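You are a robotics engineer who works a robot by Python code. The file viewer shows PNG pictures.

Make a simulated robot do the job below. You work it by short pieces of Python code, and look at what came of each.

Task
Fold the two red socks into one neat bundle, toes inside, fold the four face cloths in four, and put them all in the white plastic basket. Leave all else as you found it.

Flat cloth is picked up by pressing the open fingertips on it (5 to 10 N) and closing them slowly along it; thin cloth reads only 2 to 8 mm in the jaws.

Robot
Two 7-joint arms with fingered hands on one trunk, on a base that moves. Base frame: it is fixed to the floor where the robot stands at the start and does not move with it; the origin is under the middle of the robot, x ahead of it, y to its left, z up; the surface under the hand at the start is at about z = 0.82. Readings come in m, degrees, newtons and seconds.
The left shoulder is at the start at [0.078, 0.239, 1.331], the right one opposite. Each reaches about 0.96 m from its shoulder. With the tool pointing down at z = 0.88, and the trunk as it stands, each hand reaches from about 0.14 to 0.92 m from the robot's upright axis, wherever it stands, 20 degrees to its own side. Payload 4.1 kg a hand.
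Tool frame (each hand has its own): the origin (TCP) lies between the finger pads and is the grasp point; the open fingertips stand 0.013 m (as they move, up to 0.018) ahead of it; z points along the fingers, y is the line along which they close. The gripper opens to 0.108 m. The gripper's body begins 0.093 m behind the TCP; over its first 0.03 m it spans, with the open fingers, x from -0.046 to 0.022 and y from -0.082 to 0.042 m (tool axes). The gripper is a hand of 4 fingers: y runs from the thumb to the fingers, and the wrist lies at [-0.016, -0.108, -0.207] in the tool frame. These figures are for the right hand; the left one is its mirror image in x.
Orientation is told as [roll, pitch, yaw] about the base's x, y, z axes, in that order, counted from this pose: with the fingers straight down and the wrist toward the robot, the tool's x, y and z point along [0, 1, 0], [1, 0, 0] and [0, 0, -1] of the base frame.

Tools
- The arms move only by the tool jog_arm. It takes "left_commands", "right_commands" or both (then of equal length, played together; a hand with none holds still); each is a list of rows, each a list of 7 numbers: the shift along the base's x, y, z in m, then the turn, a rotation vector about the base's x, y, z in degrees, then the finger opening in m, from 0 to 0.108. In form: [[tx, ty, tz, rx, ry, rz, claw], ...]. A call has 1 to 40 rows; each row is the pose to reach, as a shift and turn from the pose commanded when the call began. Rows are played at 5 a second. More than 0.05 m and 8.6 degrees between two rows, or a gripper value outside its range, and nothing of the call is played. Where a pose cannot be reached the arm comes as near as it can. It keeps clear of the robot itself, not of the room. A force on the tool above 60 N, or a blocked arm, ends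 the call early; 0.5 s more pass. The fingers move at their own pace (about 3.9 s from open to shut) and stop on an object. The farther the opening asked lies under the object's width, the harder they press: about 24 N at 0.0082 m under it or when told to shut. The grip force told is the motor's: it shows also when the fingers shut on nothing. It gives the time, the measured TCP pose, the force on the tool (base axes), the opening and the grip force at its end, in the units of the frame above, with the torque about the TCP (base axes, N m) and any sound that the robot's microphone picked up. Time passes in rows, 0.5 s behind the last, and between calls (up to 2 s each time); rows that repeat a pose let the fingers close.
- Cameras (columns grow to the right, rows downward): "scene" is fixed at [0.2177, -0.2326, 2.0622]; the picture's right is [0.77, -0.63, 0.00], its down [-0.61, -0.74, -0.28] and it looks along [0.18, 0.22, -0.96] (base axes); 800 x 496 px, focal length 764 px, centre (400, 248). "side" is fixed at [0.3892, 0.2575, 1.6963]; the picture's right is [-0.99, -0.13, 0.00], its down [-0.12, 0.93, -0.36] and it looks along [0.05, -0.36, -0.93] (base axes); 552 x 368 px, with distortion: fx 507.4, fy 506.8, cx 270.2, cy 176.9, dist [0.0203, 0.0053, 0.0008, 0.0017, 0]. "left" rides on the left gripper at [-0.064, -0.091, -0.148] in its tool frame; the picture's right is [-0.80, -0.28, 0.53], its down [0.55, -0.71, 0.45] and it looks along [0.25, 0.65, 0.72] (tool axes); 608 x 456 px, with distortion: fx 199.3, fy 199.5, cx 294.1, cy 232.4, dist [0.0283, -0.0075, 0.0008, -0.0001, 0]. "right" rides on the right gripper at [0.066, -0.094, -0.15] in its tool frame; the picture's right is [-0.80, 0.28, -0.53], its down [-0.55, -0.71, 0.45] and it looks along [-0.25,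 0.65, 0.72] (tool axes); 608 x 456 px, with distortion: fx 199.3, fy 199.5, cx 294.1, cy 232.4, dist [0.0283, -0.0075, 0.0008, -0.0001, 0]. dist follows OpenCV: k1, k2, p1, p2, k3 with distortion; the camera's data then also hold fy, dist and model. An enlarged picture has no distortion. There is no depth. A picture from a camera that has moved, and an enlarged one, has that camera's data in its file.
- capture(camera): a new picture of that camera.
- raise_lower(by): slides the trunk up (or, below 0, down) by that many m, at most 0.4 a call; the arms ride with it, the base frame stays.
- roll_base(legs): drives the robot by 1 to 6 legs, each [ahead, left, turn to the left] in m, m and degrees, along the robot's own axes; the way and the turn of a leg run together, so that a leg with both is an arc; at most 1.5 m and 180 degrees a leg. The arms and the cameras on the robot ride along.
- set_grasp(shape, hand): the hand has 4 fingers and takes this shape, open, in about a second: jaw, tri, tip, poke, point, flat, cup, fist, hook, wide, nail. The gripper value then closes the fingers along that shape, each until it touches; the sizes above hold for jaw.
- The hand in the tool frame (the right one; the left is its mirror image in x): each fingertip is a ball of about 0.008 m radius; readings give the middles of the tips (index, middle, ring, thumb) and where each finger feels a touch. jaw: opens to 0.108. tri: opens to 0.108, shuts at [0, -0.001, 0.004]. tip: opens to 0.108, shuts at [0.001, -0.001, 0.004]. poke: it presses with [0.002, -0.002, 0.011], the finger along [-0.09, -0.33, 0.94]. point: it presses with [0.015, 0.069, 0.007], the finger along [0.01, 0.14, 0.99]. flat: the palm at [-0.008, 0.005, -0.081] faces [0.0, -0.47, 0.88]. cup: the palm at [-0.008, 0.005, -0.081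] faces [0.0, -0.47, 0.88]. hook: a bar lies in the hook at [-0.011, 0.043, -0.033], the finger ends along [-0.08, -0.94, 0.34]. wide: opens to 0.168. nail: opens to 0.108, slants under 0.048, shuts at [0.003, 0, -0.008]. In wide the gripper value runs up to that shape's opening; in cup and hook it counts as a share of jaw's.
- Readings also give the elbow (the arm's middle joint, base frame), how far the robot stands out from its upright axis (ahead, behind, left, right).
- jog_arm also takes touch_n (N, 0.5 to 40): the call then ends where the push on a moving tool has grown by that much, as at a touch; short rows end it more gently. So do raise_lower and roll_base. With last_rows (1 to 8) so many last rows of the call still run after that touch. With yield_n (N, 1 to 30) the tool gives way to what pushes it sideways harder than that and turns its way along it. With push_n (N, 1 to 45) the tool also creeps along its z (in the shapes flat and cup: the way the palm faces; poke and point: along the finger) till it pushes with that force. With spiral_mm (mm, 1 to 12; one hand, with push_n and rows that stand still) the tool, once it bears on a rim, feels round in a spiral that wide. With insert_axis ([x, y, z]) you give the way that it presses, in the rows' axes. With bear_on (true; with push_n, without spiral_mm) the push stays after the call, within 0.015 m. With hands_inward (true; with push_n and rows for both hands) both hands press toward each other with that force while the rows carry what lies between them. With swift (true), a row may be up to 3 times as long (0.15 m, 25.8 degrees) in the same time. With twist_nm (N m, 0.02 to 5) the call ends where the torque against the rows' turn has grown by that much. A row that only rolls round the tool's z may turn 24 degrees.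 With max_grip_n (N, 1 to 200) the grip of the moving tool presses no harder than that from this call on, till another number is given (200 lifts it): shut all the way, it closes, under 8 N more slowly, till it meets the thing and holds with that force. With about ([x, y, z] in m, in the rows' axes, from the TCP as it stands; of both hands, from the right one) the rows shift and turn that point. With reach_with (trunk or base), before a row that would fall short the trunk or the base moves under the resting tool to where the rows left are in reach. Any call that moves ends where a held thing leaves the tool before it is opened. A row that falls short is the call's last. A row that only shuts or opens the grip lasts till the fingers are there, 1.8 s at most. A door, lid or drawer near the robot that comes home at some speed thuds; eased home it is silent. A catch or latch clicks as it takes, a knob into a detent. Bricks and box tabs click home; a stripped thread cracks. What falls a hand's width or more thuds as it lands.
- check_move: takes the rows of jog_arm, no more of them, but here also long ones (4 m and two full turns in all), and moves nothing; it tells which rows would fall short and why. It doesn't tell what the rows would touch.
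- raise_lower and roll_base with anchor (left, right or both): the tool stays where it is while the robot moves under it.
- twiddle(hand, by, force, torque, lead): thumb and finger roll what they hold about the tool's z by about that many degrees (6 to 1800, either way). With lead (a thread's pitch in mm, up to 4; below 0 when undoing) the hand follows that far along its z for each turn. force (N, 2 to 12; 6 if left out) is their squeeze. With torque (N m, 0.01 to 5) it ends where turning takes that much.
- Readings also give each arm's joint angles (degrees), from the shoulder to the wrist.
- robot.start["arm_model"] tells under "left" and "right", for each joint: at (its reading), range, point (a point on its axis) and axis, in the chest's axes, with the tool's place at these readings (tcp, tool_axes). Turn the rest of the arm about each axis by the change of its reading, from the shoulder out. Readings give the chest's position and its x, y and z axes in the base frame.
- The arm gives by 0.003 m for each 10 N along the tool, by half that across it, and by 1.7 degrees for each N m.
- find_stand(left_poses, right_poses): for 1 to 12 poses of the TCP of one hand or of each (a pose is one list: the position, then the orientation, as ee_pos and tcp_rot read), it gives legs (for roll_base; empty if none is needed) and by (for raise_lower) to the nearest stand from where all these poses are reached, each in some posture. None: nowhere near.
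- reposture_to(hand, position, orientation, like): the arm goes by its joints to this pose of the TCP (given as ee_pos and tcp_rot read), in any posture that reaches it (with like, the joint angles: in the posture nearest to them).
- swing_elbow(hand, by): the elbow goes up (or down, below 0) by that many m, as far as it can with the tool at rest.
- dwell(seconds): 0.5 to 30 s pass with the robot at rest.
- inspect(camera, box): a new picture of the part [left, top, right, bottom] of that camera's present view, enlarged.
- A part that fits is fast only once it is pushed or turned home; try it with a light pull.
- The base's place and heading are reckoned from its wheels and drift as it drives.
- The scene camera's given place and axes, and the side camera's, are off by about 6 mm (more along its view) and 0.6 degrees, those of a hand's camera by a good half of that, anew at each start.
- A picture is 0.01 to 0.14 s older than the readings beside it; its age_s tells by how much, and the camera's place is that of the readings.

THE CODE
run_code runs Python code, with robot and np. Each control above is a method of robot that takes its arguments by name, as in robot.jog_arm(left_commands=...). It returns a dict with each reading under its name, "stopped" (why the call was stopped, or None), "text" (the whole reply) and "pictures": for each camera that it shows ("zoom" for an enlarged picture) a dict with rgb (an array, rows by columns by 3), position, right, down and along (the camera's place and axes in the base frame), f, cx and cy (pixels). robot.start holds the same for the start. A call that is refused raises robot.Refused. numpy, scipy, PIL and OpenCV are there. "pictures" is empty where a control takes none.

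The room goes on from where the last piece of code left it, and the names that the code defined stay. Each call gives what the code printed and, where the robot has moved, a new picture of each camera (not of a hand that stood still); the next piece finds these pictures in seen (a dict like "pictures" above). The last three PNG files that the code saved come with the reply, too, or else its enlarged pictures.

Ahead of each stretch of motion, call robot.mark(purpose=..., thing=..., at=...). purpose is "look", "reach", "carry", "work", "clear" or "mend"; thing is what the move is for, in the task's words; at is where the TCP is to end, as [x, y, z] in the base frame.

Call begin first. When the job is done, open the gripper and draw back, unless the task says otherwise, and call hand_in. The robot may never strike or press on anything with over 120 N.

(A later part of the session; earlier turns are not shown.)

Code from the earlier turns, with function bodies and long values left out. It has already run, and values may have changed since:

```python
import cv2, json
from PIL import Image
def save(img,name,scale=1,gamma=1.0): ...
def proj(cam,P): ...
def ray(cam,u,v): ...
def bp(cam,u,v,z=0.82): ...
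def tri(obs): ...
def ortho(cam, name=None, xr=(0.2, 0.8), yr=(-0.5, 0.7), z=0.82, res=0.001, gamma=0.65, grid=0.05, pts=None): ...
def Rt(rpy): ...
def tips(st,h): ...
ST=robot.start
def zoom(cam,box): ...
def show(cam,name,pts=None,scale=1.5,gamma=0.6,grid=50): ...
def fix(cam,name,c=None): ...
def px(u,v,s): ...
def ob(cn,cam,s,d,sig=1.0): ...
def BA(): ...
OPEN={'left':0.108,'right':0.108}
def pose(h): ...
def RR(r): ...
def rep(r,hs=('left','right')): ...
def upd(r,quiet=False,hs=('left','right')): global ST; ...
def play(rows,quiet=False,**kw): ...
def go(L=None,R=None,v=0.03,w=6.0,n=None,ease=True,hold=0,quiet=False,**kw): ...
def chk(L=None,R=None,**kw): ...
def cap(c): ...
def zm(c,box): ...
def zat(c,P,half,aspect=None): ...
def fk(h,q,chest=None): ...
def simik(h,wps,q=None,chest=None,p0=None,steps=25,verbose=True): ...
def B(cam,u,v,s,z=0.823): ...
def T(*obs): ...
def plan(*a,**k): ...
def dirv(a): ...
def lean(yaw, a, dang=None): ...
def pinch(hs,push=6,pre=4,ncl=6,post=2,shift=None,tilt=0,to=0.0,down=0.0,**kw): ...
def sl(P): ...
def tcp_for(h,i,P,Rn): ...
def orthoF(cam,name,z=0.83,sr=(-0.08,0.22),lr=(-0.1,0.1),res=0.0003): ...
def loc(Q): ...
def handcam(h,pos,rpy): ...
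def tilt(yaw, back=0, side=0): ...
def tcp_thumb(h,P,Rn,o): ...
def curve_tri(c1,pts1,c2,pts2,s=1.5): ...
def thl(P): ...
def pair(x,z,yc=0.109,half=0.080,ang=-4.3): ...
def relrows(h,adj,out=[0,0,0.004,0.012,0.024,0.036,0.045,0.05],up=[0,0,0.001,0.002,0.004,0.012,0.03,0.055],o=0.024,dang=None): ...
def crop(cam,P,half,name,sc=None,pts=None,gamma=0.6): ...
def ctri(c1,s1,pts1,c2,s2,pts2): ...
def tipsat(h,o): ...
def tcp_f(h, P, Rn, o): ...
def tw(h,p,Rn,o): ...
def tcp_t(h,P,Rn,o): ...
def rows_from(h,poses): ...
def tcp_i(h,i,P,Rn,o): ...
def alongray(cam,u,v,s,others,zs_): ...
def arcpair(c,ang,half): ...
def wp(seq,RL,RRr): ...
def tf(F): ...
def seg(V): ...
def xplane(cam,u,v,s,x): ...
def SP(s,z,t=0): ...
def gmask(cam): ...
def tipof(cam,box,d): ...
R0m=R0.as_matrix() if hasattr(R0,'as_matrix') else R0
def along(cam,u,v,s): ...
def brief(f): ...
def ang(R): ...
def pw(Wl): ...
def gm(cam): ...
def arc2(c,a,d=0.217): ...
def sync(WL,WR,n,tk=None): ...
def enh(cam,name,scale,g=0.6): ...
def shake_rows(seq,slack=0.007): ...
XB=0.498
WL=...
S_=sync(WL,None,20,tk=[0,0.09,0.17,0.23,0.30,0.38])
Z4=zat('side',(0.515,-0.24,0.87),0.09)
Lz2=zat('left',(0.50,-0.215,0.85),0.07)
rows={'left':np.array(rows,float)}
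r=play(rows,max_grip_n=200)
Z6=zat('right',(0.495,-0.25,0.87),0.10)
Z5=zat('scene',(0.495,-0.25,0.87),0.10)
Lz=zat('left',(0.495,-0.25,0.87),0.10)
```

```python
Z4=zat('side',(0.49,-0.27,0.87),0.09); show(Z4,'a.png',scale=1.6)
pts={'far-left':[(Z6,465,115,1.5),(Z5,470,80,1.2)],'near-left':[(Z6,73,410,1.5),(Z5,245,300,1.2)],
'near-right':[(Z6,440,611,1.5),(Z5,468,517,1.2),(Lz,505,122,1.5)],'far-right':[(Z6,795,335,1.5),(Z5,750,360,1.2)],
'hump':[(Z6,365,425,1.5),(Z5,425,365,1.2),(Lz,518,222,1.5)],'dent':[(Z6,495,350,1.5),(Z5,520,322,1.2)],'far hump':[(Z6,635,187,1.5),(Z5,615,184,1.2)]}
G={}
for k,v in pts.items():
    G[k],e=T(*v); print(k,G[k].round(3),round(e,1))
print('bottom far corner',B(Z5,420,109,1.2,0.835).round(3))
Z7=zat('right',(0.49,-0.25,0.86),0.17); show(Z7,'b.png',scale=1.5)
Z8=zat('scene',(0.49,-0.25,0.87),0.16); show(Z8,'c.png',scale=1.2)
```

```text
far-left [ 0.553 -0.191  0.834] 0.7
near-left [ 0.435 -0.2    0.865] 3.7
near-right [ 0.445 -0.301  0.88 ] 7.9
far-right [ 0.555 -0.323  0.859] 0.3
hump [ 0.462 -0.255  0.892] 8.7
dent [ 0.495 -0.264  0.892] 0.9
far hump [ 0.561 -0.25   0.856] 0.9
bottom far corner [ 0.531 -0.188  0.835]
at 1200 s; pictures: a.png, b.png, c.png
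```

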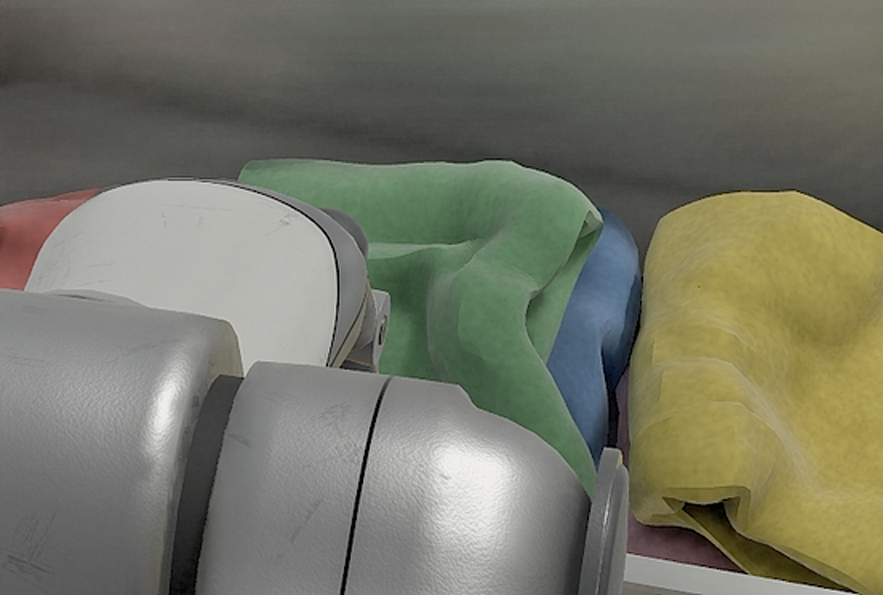

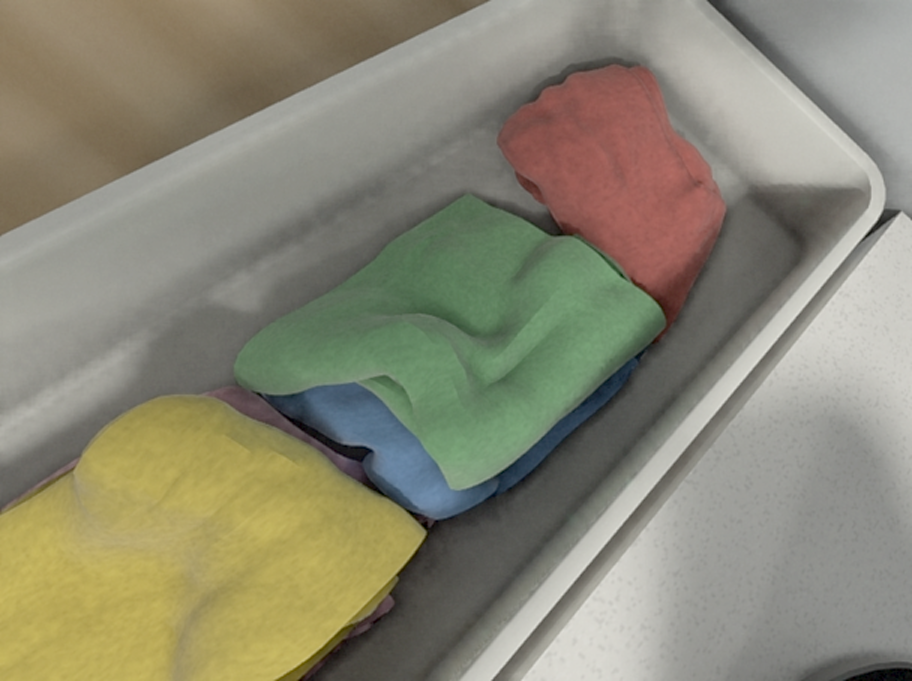

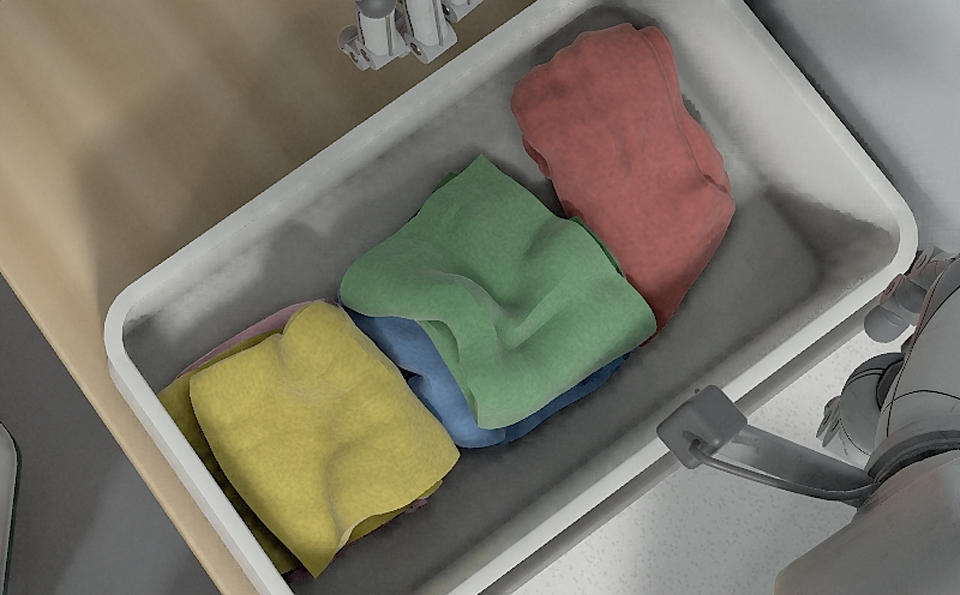

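```python
A=zat('right',(0.555,-0.235,0.85),0.05); enh(A,'a.png',1.5)
Bz=zat('scene',(0.545,-0.235,0.85),0.068); enh(Bz,'b.png',1.2)
Cz=zat('right',(0.465,-0.25,0.87),0.06); enh(Cz,'c.png',1.5)
```

```text
at 1200 s; pictures: a.png, b.png, c.png
```

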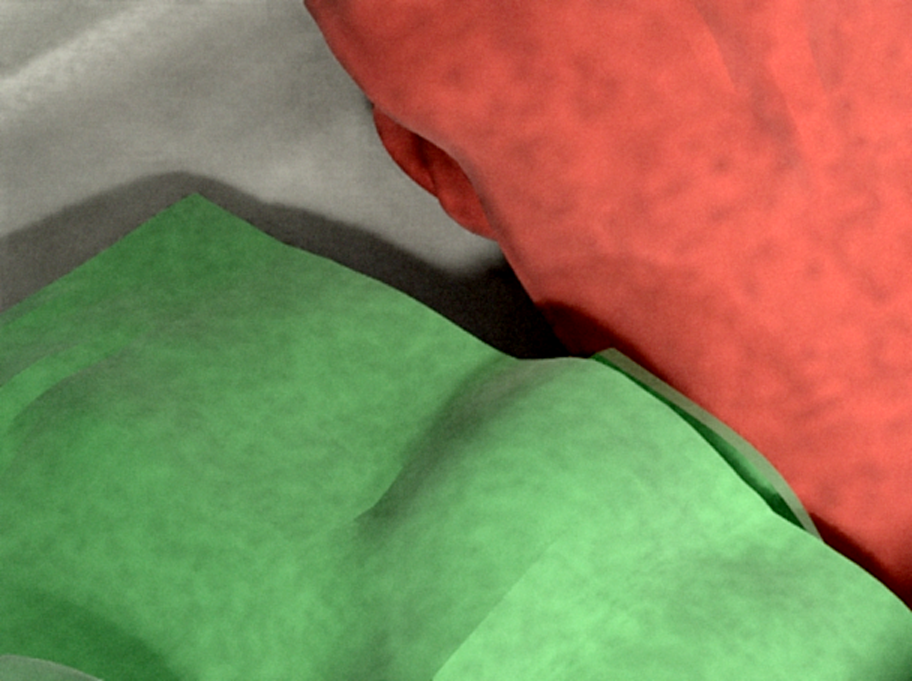

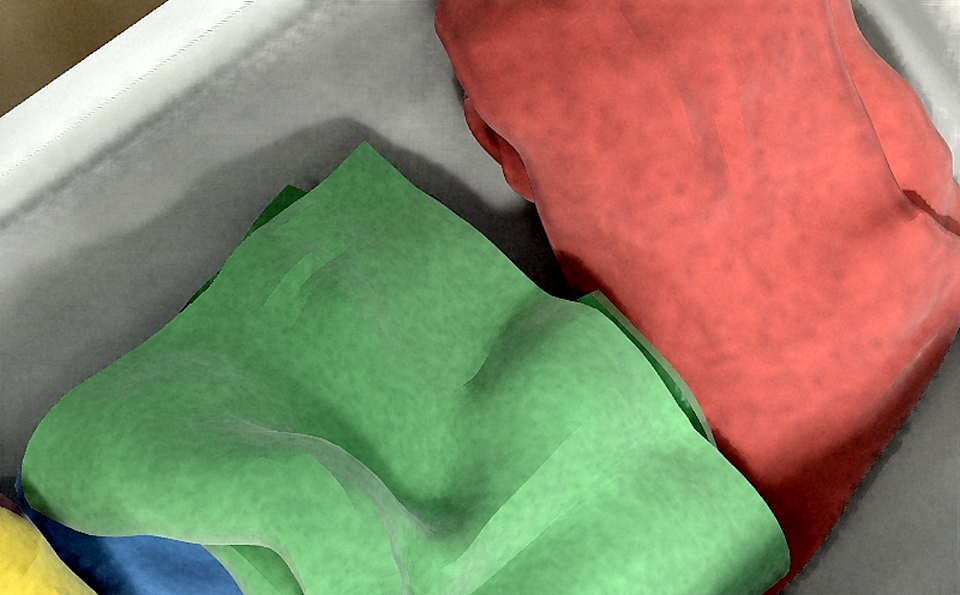

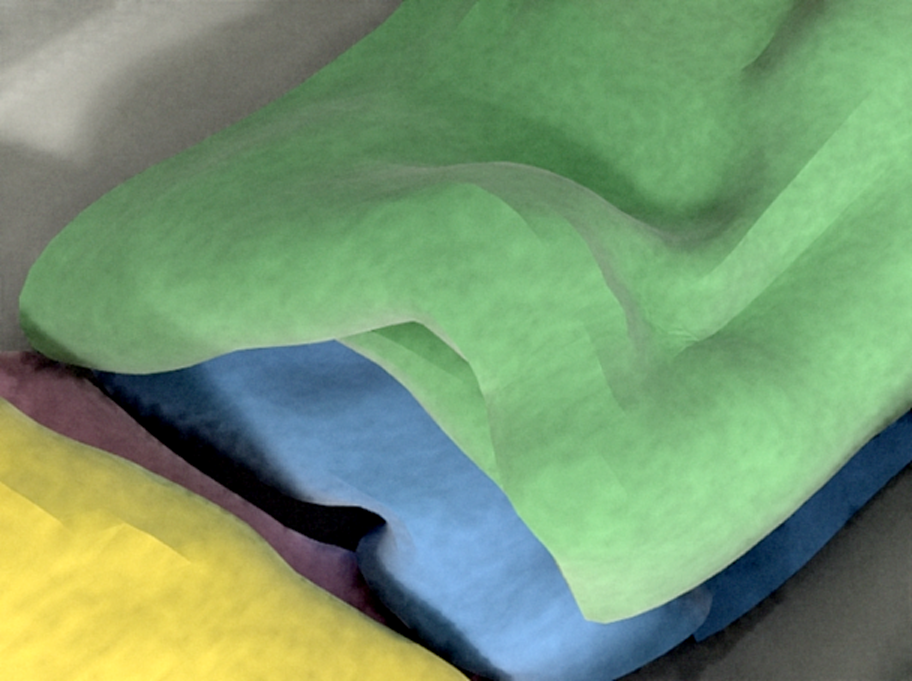

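```python
def crop(cam,box,s,name,scale=3,g=0.5):
    im=np.asarray(cam['rgb']).astype(np.float32)/255
    x0,y0,x1,y1=[int(round(b/s)) for b in box]; im=im[y0:y1,x0:x1]**g
    lo,hi=np.percentile(im,0.5),np.percentile(im,99.8); im=((im-lo)/(hi-lo)).clip(0,1)
    im=cv2.resize((im*255).astype(np.uint8),None,fx=scale,fy=scale,interpolation=cv2.INTER_CUBIC); Image.fromarray(im).save(name)
crop(Lz2,(220,300,680,560),1.5,'a.png',scale=3)
crop(Bz,(150,120,400,340),1.2,'b.png',scale=4)
crop(Bz,(520,240,760,480),1.2,'c.png',scale=4)
print(T((A,611,349,1.5),(Bz,597,290,1.2)), B(Bz,288,185,1.2,0.83), B(Lz2,405,510,1.5,0.83), T((Bz,288,185,1.2),(Lz2,405,510,1.5)))
```

```text
(array([ 0.5679, -0.2504,  0.8463]), np.float64(1.1)) [ 0.533  -0.1873  0.83  ] [ 0.5324 -0.1949  0.83  ] (array([ 0.5294, -0.1911,  0.8392]), np.float64(15.3))
at 1200 s; pictures: a.png, b.png, c.png
```

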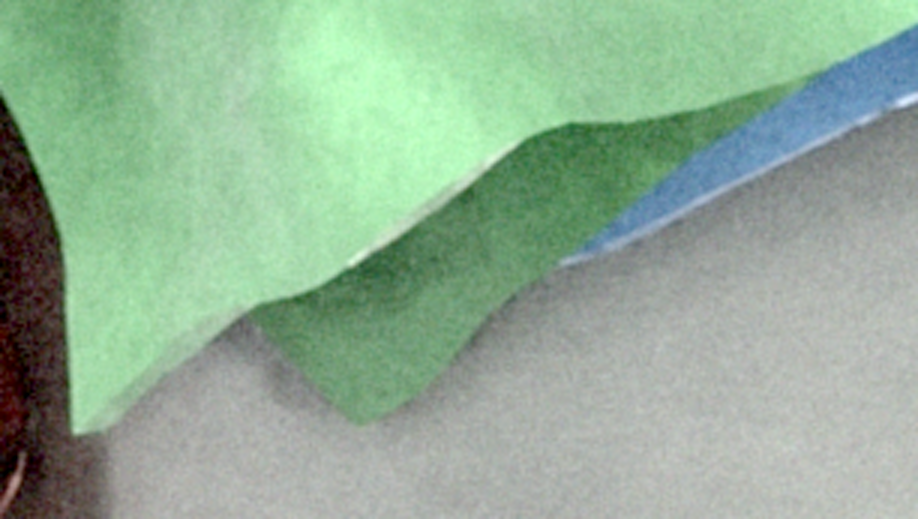

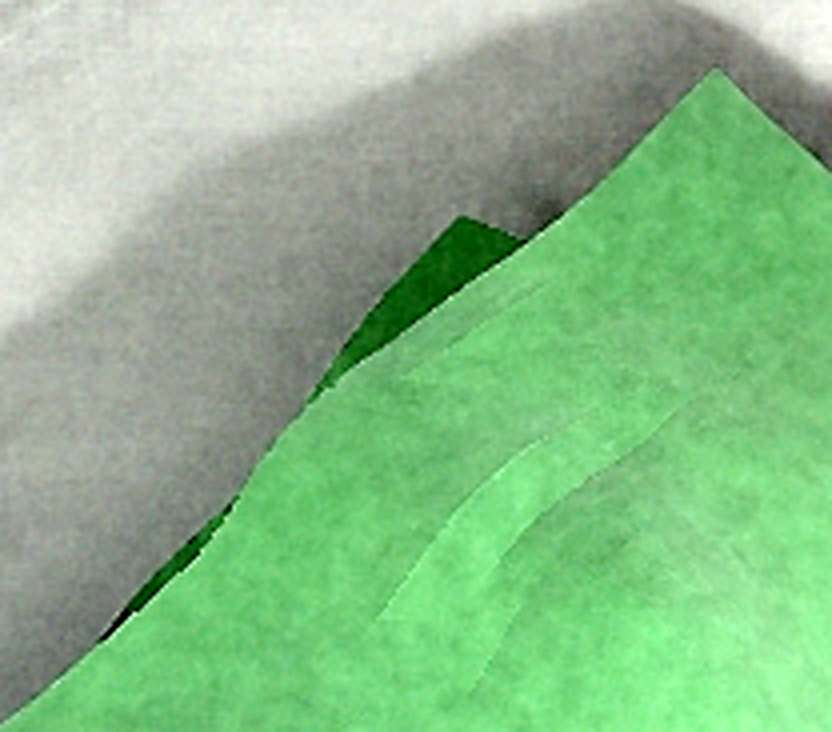

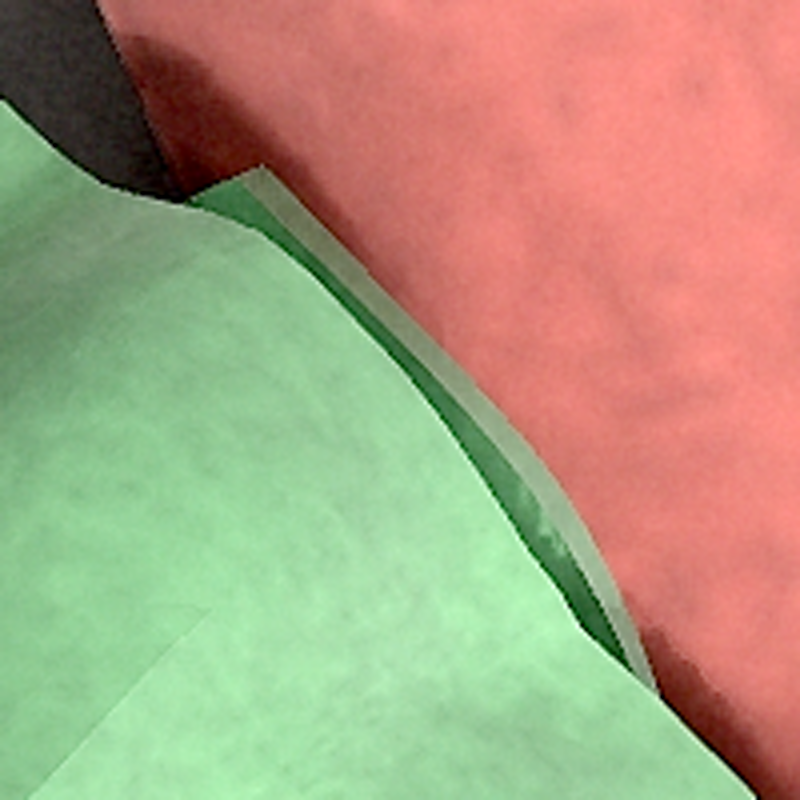

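```python
A=zat('scene',(0.37,-0.25,0.87),0.085); enh(A,'a.png',1.2,g=0.5)
Bz=zat('right',(0.37,-0.25,0.87),0.10); enh(Bz,'b.png',1.5,g=0.5)
Cz=zat('side',(0.37,-0.25,0.87),0.075); enh(Cz,'c.png',1.6,g=0.5)
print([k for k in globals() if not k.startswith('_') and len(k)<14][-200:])
```

```text
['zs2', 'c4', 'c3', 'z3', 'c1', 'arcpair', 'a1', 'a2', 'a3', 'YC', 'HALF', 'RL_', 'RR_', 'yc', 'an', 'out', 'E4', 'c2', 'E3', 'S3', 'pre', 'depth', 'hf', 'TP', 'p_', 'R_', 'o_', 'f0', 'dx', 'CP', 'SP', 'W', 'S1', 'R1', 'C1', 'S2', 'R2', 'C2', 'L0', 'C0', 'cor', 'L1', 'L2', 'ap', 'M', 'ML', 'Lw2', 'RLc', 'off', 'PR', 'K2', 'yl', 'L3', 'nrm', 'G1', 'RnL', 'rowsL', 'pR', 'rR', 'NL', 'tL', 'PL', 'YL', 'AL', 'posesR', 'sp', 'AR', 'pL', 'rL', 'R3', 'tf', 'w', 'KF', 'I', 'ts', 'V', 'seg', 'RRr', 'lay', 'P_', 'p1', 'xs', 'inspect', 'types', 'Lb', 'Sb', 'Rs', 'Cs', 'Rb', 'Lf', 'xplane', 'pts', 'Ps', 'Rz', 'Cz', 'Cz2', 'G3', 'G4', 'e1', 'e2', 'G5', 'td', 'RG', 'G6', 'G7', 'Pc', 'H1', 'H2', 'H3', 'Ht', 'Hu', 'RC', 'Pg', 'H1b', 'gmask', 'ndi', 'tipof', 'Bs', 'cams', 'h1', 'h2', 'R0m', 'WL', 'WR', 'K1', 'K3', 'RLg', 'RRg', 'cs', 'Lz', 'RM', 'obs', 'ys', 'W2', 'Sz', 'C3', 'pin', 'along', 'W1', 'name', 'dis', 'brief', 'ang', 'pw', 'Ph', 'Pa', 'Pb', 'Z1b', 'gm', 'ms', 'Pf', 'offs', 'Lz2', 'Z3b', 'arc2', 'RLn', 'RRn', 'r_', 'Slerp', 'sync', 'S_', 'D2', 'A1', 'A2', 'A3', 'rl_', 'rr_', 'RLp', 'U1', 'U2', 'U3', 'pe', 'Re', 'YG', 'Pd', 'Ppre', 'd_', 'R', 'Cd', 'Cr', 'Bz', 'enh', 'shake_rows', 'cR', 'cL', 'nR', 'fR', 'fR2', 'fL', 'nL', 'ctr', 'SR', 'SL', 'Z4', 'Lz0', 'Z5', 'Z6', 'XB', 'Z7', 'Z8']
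at 1200 s; pictures: a.png, b.png, c.png
```

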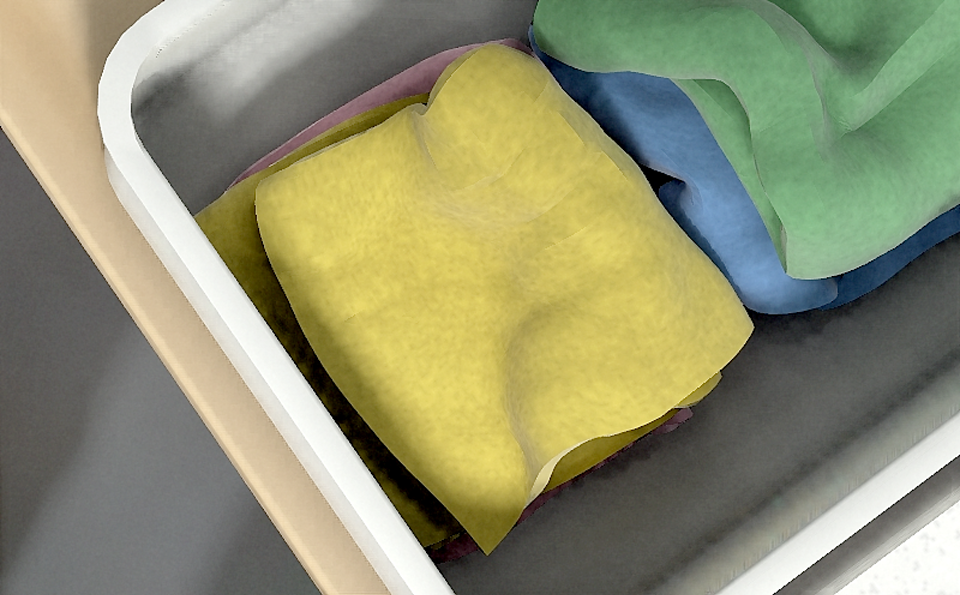

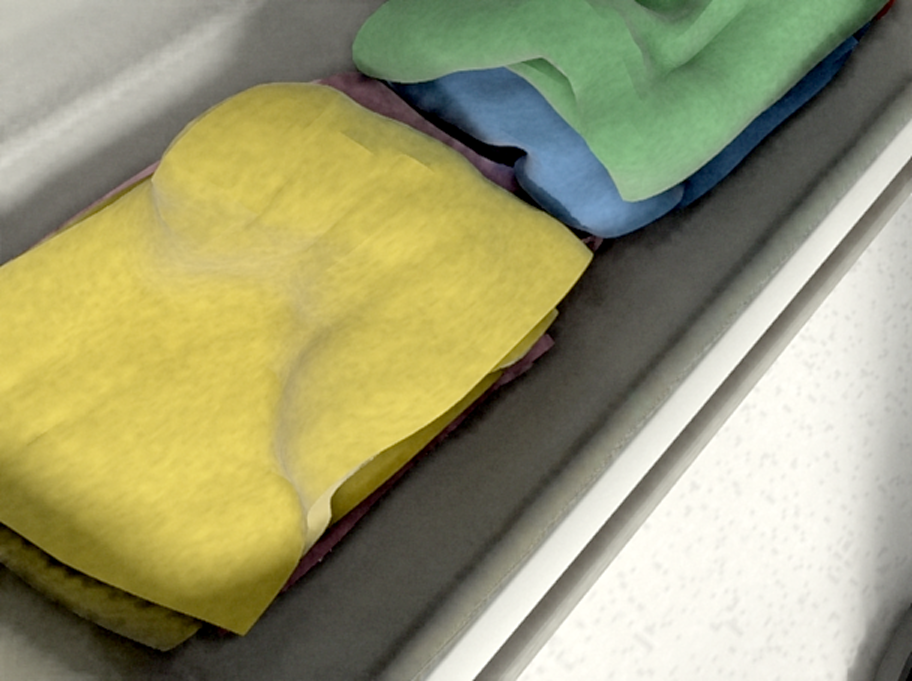

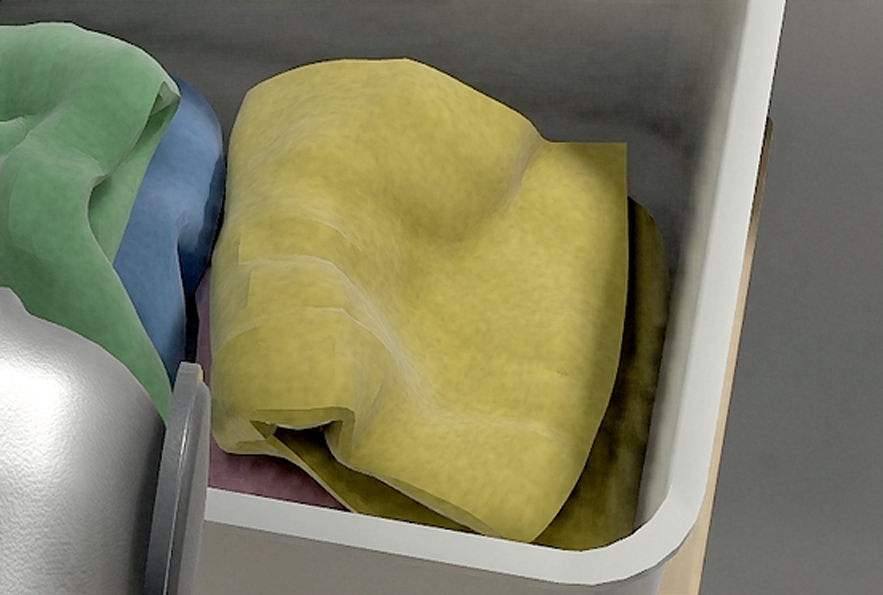

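```python
def ortho(cam,X,Y,z,hp=True):
    uv=proj(cam,np.stack([X,Y,np.full_like(X,z) if np.isscalar(z) else z],-1)).astype(np.float32)
    g=cam['_g'] if '_g' in cam else None
    if g is None:
        g=np.log(cam['rgb'].astype(np.float32).mean(2)+3); cam['_g']=g
    o=cv2.remap(g,uv[...,0],uv[...,1],cv2.INTER_LINEAR)
    return cv2.GaussianBlur(o,(0,0),1.0)-cv2.GaussianBlur(o,(0,0),5.0) if hp else o
def sweep(c1,c2,xr,yr,zs,off=(0,0),res=0.0005,win=9):
    X,Y=np.meshgrid(np.arange(*xr,res),np.arange(*yr,res),indexing='ij'); S=[]
    f=lambda a: cv2.GaussianBlur(a,(0,0),win)
    for z in zs:
        a=np.clip(ortho(c1,X,Y,z),-.02,.02); b=np.clip(ortho(c2,X+off[0],Y+off[1],z),-.02,.02)
        S.append(f(a*b)/np.sqrt(f(a*a)*f(b*b)+1e-14))
    S=np.array(S); return X,Y,zs[S.argmax(0)],S.max(0)
Pc=(0.50,-0.275,0.865)
cR=zat('right',Pc,0.075); cS=zat('scene',Pc,0.075); cD=zat('side',Pc,0.07)
zs=np.arange(0.835,0.905,0.0015)
best={}
for nm,c2,perp,yr in (('side',cD,(1,0),(-0.32,-0.28)),('scene',cS,(0.5,0.85),(-0.31,-0.21))):
    sc=[]
    for t in np.arange(-0.004,0.0041,0.001):
        X,Y,Zh,Sm=sweep(cR,c2,(0.46,0.55),yr,zs,off=(t*perp[0],t*perp[1])); sc.append((Sm.mean(),t))
    print(nm,[(round(float(a),2),round(float(b),3)) for a,b in sc]); t=max(sc)[1]
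    X,Y,Zh,Sm=sweep(cR,c2,(0.44,0.571),(-0.33,-0.189),zs,off=(t*perp[0],t*perp[1])); best[nm]=(Zh,Sm)
    print('   y:',' '.join('%5d'%round(y*1000) for y in Y[0,::20]))
    for i in range(0,X.shape[0],20):
        print('%.3f'%X[i,0],' '.join(('%5d'%round(Zh[i,j]*1000) if Sm[i,j]>0.55 else '    .') for j in range(0,X.shape[1],20)))
show(cR,'a.png',scale=1.5); show(cD,'b.png',scale=1.6)
Cs=cap('scene'); Zb=zat('scene',(0.53,-0.33,0.88),0.10); enh(Zb,'c.png',1.2,g=0.5)
```

```text
side [(0.45, -0.004), (0.46, -0.003), (0.47, -0.002), (0.5, -0.001), (0.47, 0.0), (0.44, 0.001), (0.44, 0.002), (0.44, 0.003), (0.43, 0.004)]
   y:  -330  -320  -310  -300  -290  -280  -270  -260  -250  -240  -230  -220  -210  -200  -190
0.440     .     .     .     .     .   886   866   835   863     .     .     .   835     .     .
0.450   853   859     .     .     .     .     .   865     .     .     .     .     .     .     .
0.460   851     .   878     .     .     .     .     .   892     .     .     .     .     .     .
0.470   904     .   880     .     .     .     .     .   902   901     .     .     .     .     .
0.480   904     .   880     .     .     .     .     .     .     .     .     .     .     .     .
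0.490   868     .     .     .     .     .     .   875   883   884     .     .     .     .     .
0.500   896     .   872     .     .     .   886   872   872     .     .     .     .     .     .
0.510     .     .     .     .     .     .     .     .     .     .     .     .     .     .     .
0.520     .     .   868     .     .     .     .     .     .     .     .     .     .     .     .
0.530   895     .   868     .     .     .     .     .     .     .     .     .     .     .     .
0.540   893     .   866     .     .     .     .     .   854     .     .     .     .     .     .
0.550   880     .     .     .     .     .     .     .   874   878   902     .     .     .     .
0.560   881     .   892     .     .     .     .     .     .     .     .     .     .     .     .
0.570   886     .   890     .     .     .     .     .     .   859     .     .     .     .     .
scene [(0.38, -0.004), (0.49, -0.003), (0.71, -0.002), (0.81, -0.001), (0.63, 0.0), (0.46, 0.001), (0.4, 0.002), (0.36, 0.003), (0.33, 0.004)]
   y:  -330  -320  -310  -300  -290  -280  -270  -260  -250  -240  -230  -220  -210  -200  -190
0.440     .     .     .     .   856   856   857   857   856   853     .     .     .     .     .
0.450     .     .     .   877   887   860   860   859   857   854   839     .     .     .     .
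0.460     .     .   848   886   892   892   886   886     .   866   889     .     .     .     .
0.470   836   842   868   886   889   890   889   892   895   895   893     .     .     .     .
0.480   835     .   868   883   884   884   890     .   895   895   887   874     .     .     .
0.490   839   854   874   880   878   878   886   881   881   883   871   866   862   856   853
0.500   836   856   869   877   875   872   880   871   869   866   866   863   860     .   851
0.510   835   850   871   874   874   872   877   866   865   865   865   865   860     .   904
0.520   835   847   869   874   874   872   877   872   865   863   862   863   860   899   904
0.530     .     .   866   872   872   872   877   874   865   859   857   857   889   892   898
0.540   851   857   865   869   869   871   874   874   866   856   854   853   881   886   892
0.550   838   854   863   866   865   868   871   871   862   856   851   868   875   880   880
0.560   839   847   850   863   862   857   863   866   859   854   859   865   869   874     .
0.570   839   839   835   860   854   844   851   868   868   850   853   859   863   857     .
at 1200 s; pictures: a.png, b.png, c.png
```

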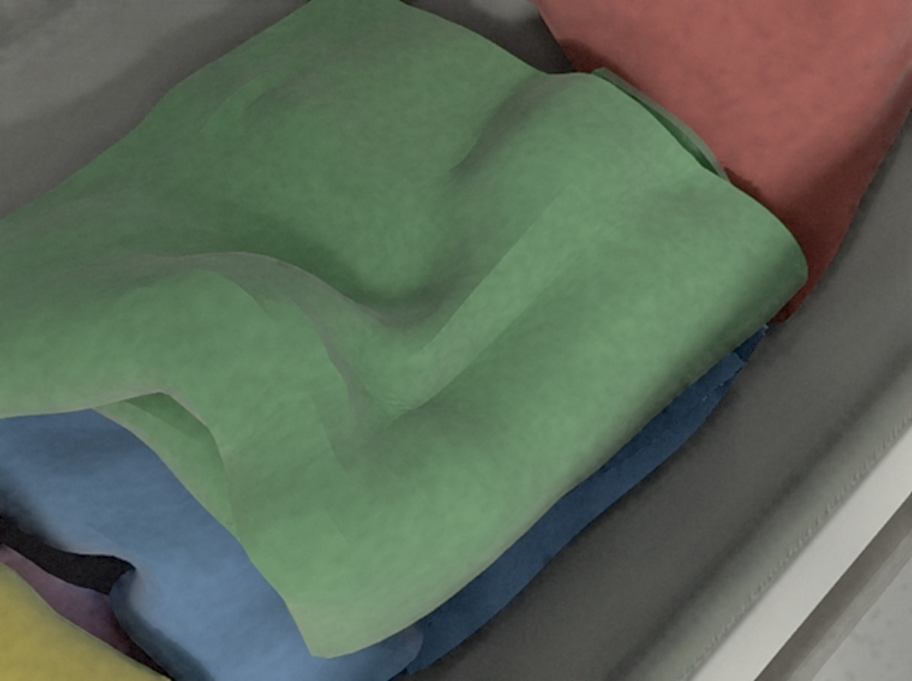

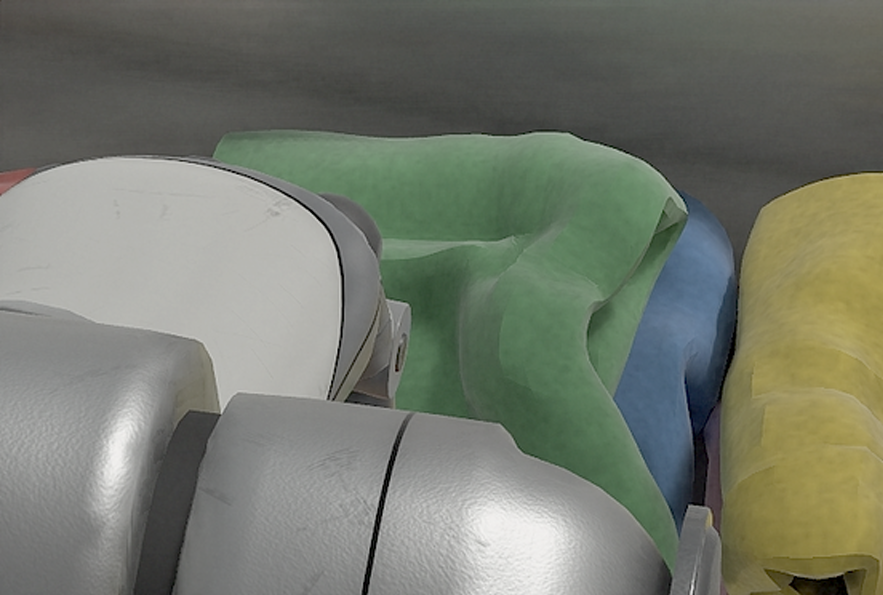

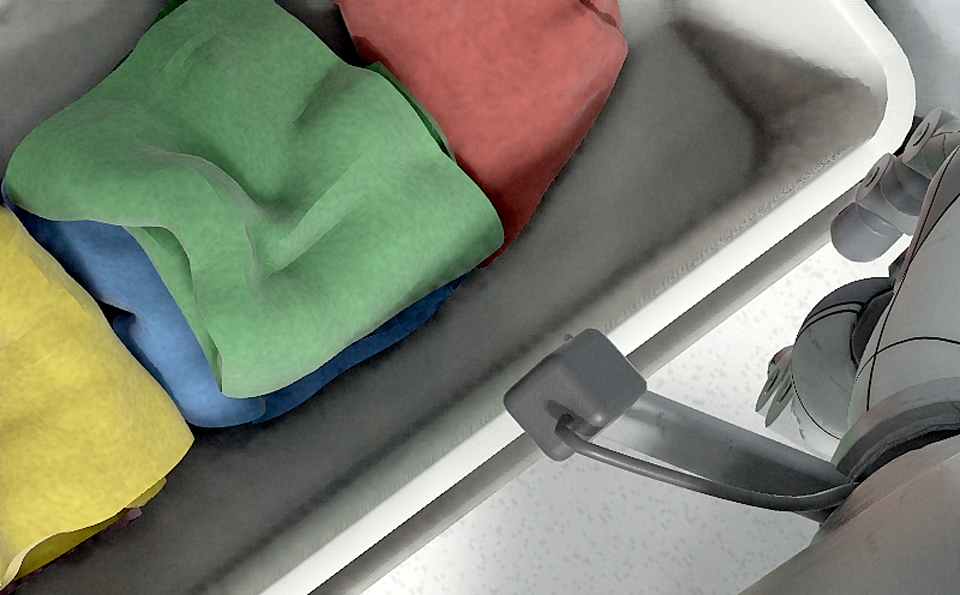

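```python
print('wall foot',B(cD,700,170,1.6,0.824),B(cD,300,115,1.6,0.824))
p,Rn=pose('left'); Rm=Rn.as_matrix()@R0m
print('tips tool',((np.array(tips(ST,'left'))-p)@Rm).round(4))
Rg=tilt(-90,-9,0); Pg=np.array([0.515,-0.272,0.8745])
tt=((np.array(tips(ST,'left'))-p)@Rm)@(Rg.as_matrix()@R0m).T+Pg; print(tt.round(4))
o=OPEN['left']
WL=[((0.505,-0.185,1.012),tilt(-90,-3,0),o),((0.513,-0.26,0.945),tilt(-90,-8,0),o),(Pg,Rg,o)]
S_=sync(WL,None,14,tk=[0,0.09,0.19,0.28])
rows={'left':rows_from('left',S_['left'])}
r=robot.check_move(left_commands=rows['left'].tolist()); print(r['text'])
simik('left',[w[:2] for w in WL]+[((0.518,-0.291,0.871),tilt(-90,-16,0)),((0.52,-0.306,0.875),tilt(-90,-28,0))])
```

```text
wall foot [ 0.4453 -0.3466  0.824 ] [ 0.548  -0.3499  0.824 ]
tips tool [[-0.0089  0.0289  0.0041]
 [ 0.0092  0.0291  0.0047]
 [ 0.0264  0.0289  0.0009]
 [ 0.0023 -0.0286  0.0036]]
[[ 0.5061 -0.3012  0.875 ]
 [ 0.5242 -0.3015  0.8744]
 [ 0.5414 -0.3007  0.8781]
 [ 0.5173 -0.2443  0.8665]]
every row is in reach
left fingertips at the last pose, as now bent (base frame): [[0.506, -0.301, 0.875], [0.525, -0.301, 0.875], [0.542, -0.301, 0.878], [0.517, -0.244, 0.867]]
left [ 0.505 -0.185  1.012] err 0.000 q [ 61.  18. -77.  98.  62. -48.   0.] elbow [0.428 0.263 1.239] wrist [ 0.521 -0.066  1.213]
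left [ 0.513 -0.26   0.945] err 0.000 q [ 58.   6. -79.  79.  64. -38. -10.] elbow [0.405 0.189 1.204] wrist [ 0.529 -0.124  1.135]
left [ 0.515 -0.272  0.874] err 0.000 q [ 55.  -1. -81.  64.  72. -31. -23.] elbow [0.382 0.152 1.183] wrist [ 0.531 -0.133  1.062]
left [ 0.518 -0.291  0.871] err 0.000 q [ 53.  -3. -78.  59.  82. -26. -37.] elbow [0.372 0.142 1.174] wrist [ 0.534 -0.13   1.04 ]
left [ 0.52  -0.306  0.875] err 0.000 q [ 47.  -5. -64.  53.  99. -29. -67.] elbow [0.347 0.136 1.15 ] wrist [ 0.536 -0.113  1.007]
at 1200 s; pictures: scene, side
```

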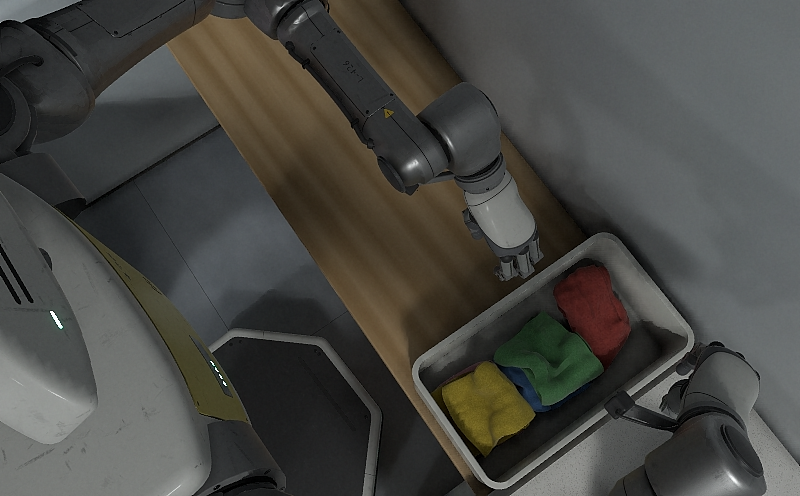

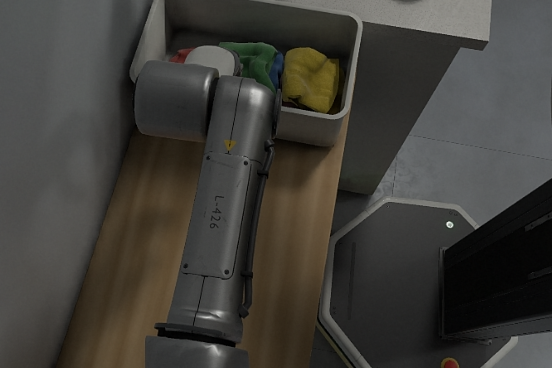

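```python
robot.mark(purpose='mend',thing='green face cloth',at=Pg.tolist())
r=play(rows)
print(np.round(tips(ST,'left'),4), ST.get('left_touch'))
Z6=zat('right',(0.505,-0.26,0.87),0.10); show(Z6,'a.png',scale=1.5)
Z4=zat('side',(0.515,-0.26,0.87),0.09); show(Z4,'b.png',scale=1.6)
Lz=zat('left',(0.505,-0.235,0.86),0.085); show(Lz,'c.png',scale=1.5)
```

```text
t 1204.2 stopped: None
  left [0.5156, -0.2716, 0.875] [0.0, -9.0, -89.9] F [-0.5, -0.1, 1.5] w 0.0413 g 0.1 q [55.1, -0.1, -81.5, 65.7, 70.1, -30.6, -20.6]
  | left joints allow a turn about the tool's z of: [30.0, -50.0]
[[ 0.5072 -0.3007  0.8752]
 [ 0.5249 -0.3011  0.8749]
 [ 0.5421 -0.3002  0.8786]
 [ 0.5179 -0.2439  0.867 ]] [[-0.0137, 0.0262, 0.0129], None, None, None]
at 1204 s; pictures: scene, left, side, a.png, b.png, c.png
```

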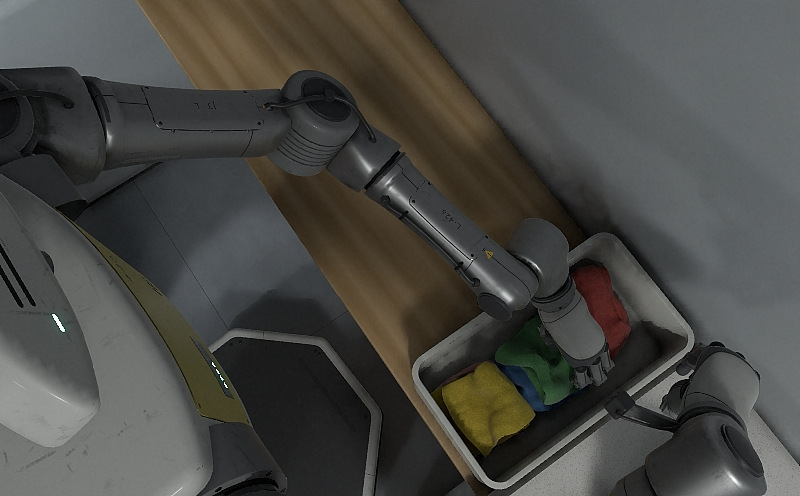

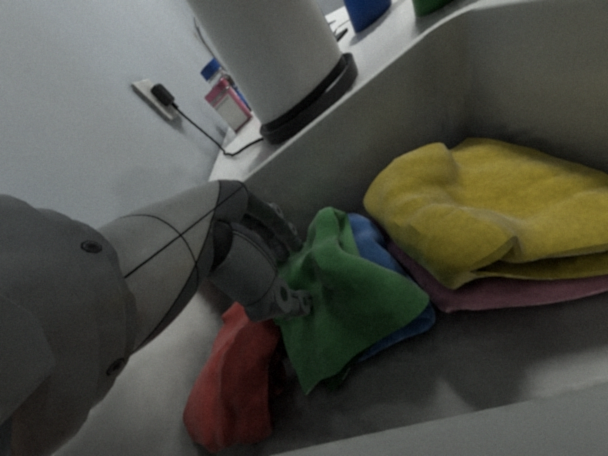

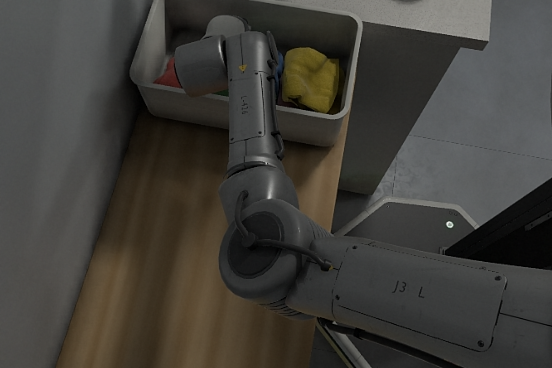

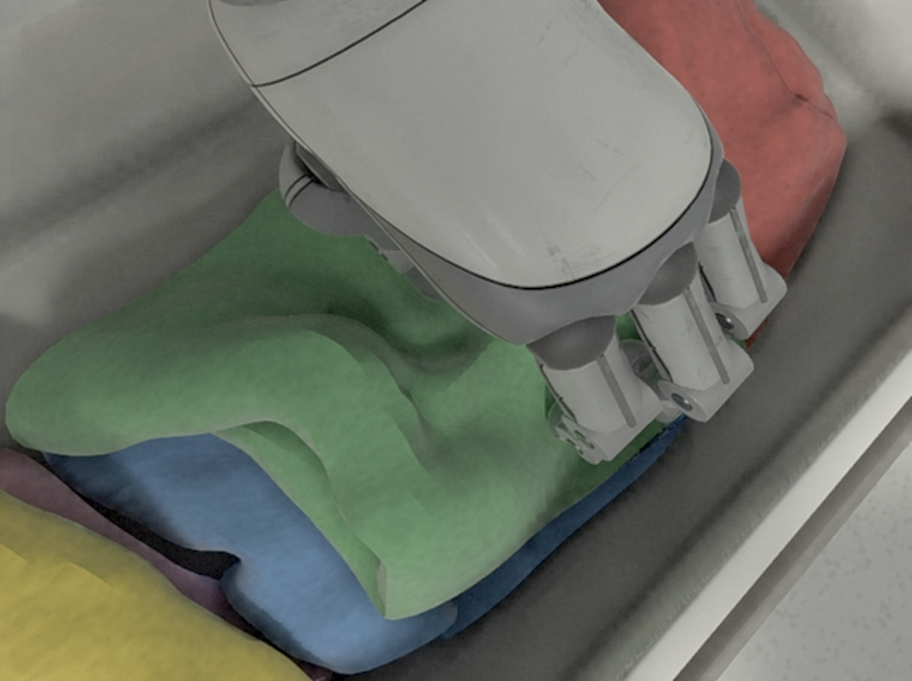

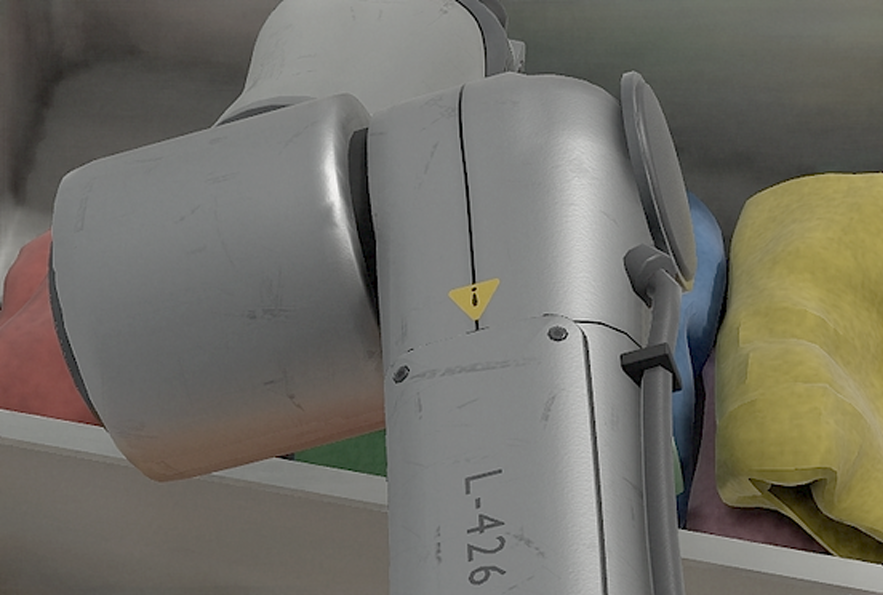

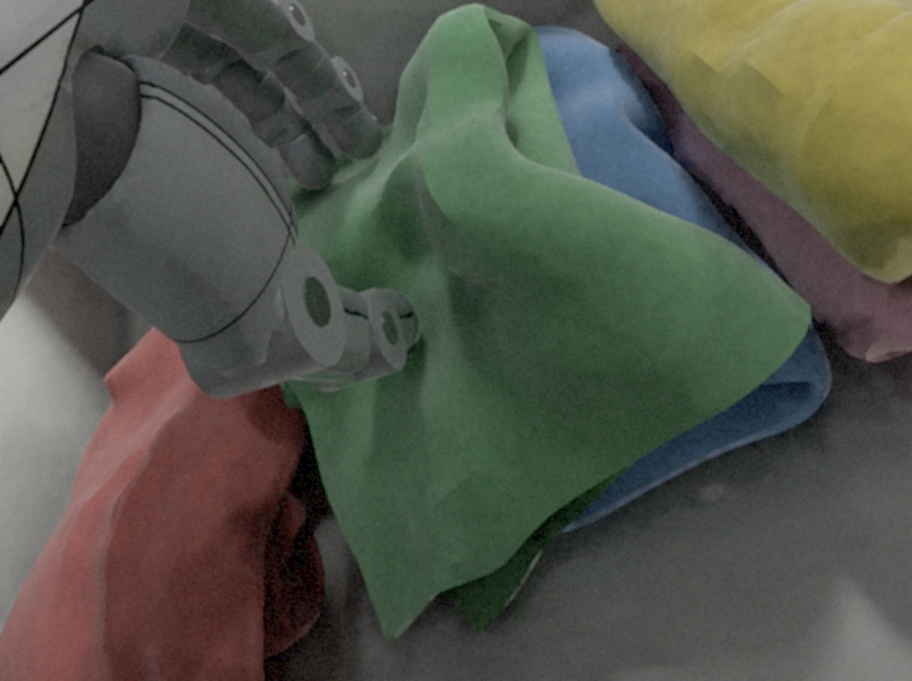

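```python
print('before top',B(Lz,391,638,1.5,0.834).round(3),'e',B(Lz,477,630,1.5,0.83).round(3),'near',B(Lz,810,312,1.5,0.865).round(3),'blue',B(Lz,830,385,1.5,0.83).round(3))
p,Rn=pose('left'); poses=[]
poses.append((p+[0,0,-0.003],tilt(-90,-9,0),OPEN['left']))
poses.append((p+[0,0,-0.0045],tilt(-90,-9,0),OPEN['left']))
N=8
for i in range(1,N+1):
    s=i/N; poses.append((p+[0.004*s,-0.019*s,-0.0045-0.002*s],tilt(-90,-9-4*s,0),0.042*(1-s)))
poses+= [poses[-1]]*2
r=play({'left':rows_from('left',poses)},max_grip_n=8)
print(np.round(tips(ST,'left'),4), ST.get('left_touch'))
Z6=zat('right',(0.505,-0.27,0.87),0.10); show(Z6,'a.png',scale=1.5)
Z5=zat('scene',(0.505,-0.27,0.87),0.10); show(Z5,'b.png',scale=1.2)
Lz=zat('left',(0.505,-0.245,0.86),0.085); show(Lz,'c.png',scale=1.5)
```

```text
before top [ 0.555 -0.192  0.834] e [ 0.534 -0.188  0.83 ] near [ 0.436 -0.205  0.865] blue [ 0.439 -0.204  0.83 ]
t 1207.1 stopped: None
  left [0.5193, -0.2914, 0.8684] [-0.1, -13.2, -90.0] F [0.2, 1.6, 3.8] w 0.0182 g 8.7 q [58.3, -2.6, -85.9, 59.6, 83.8, -22.6, -29.5]
  | left_mean force: [-0.03, 1.86, 3.77]
  | right_mean force: [-2.26, 1.84, 1.3]
  | left joints allow a turn about the tool's z of: [0.0, 0.0]
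[[ 0.5106 -0.3062  0.8684]
 [ 0.5296 -0.3078  0.8691]
 [ 0.5465 -0.3039  0.8697]
 [ 0.5188 -0.2835  0.8651]] [[-0.0137, 0.0262, 0.0129], None, None, None]
at 1208 s; pictures: scene, left, side, a.png, b.png, c.png
```

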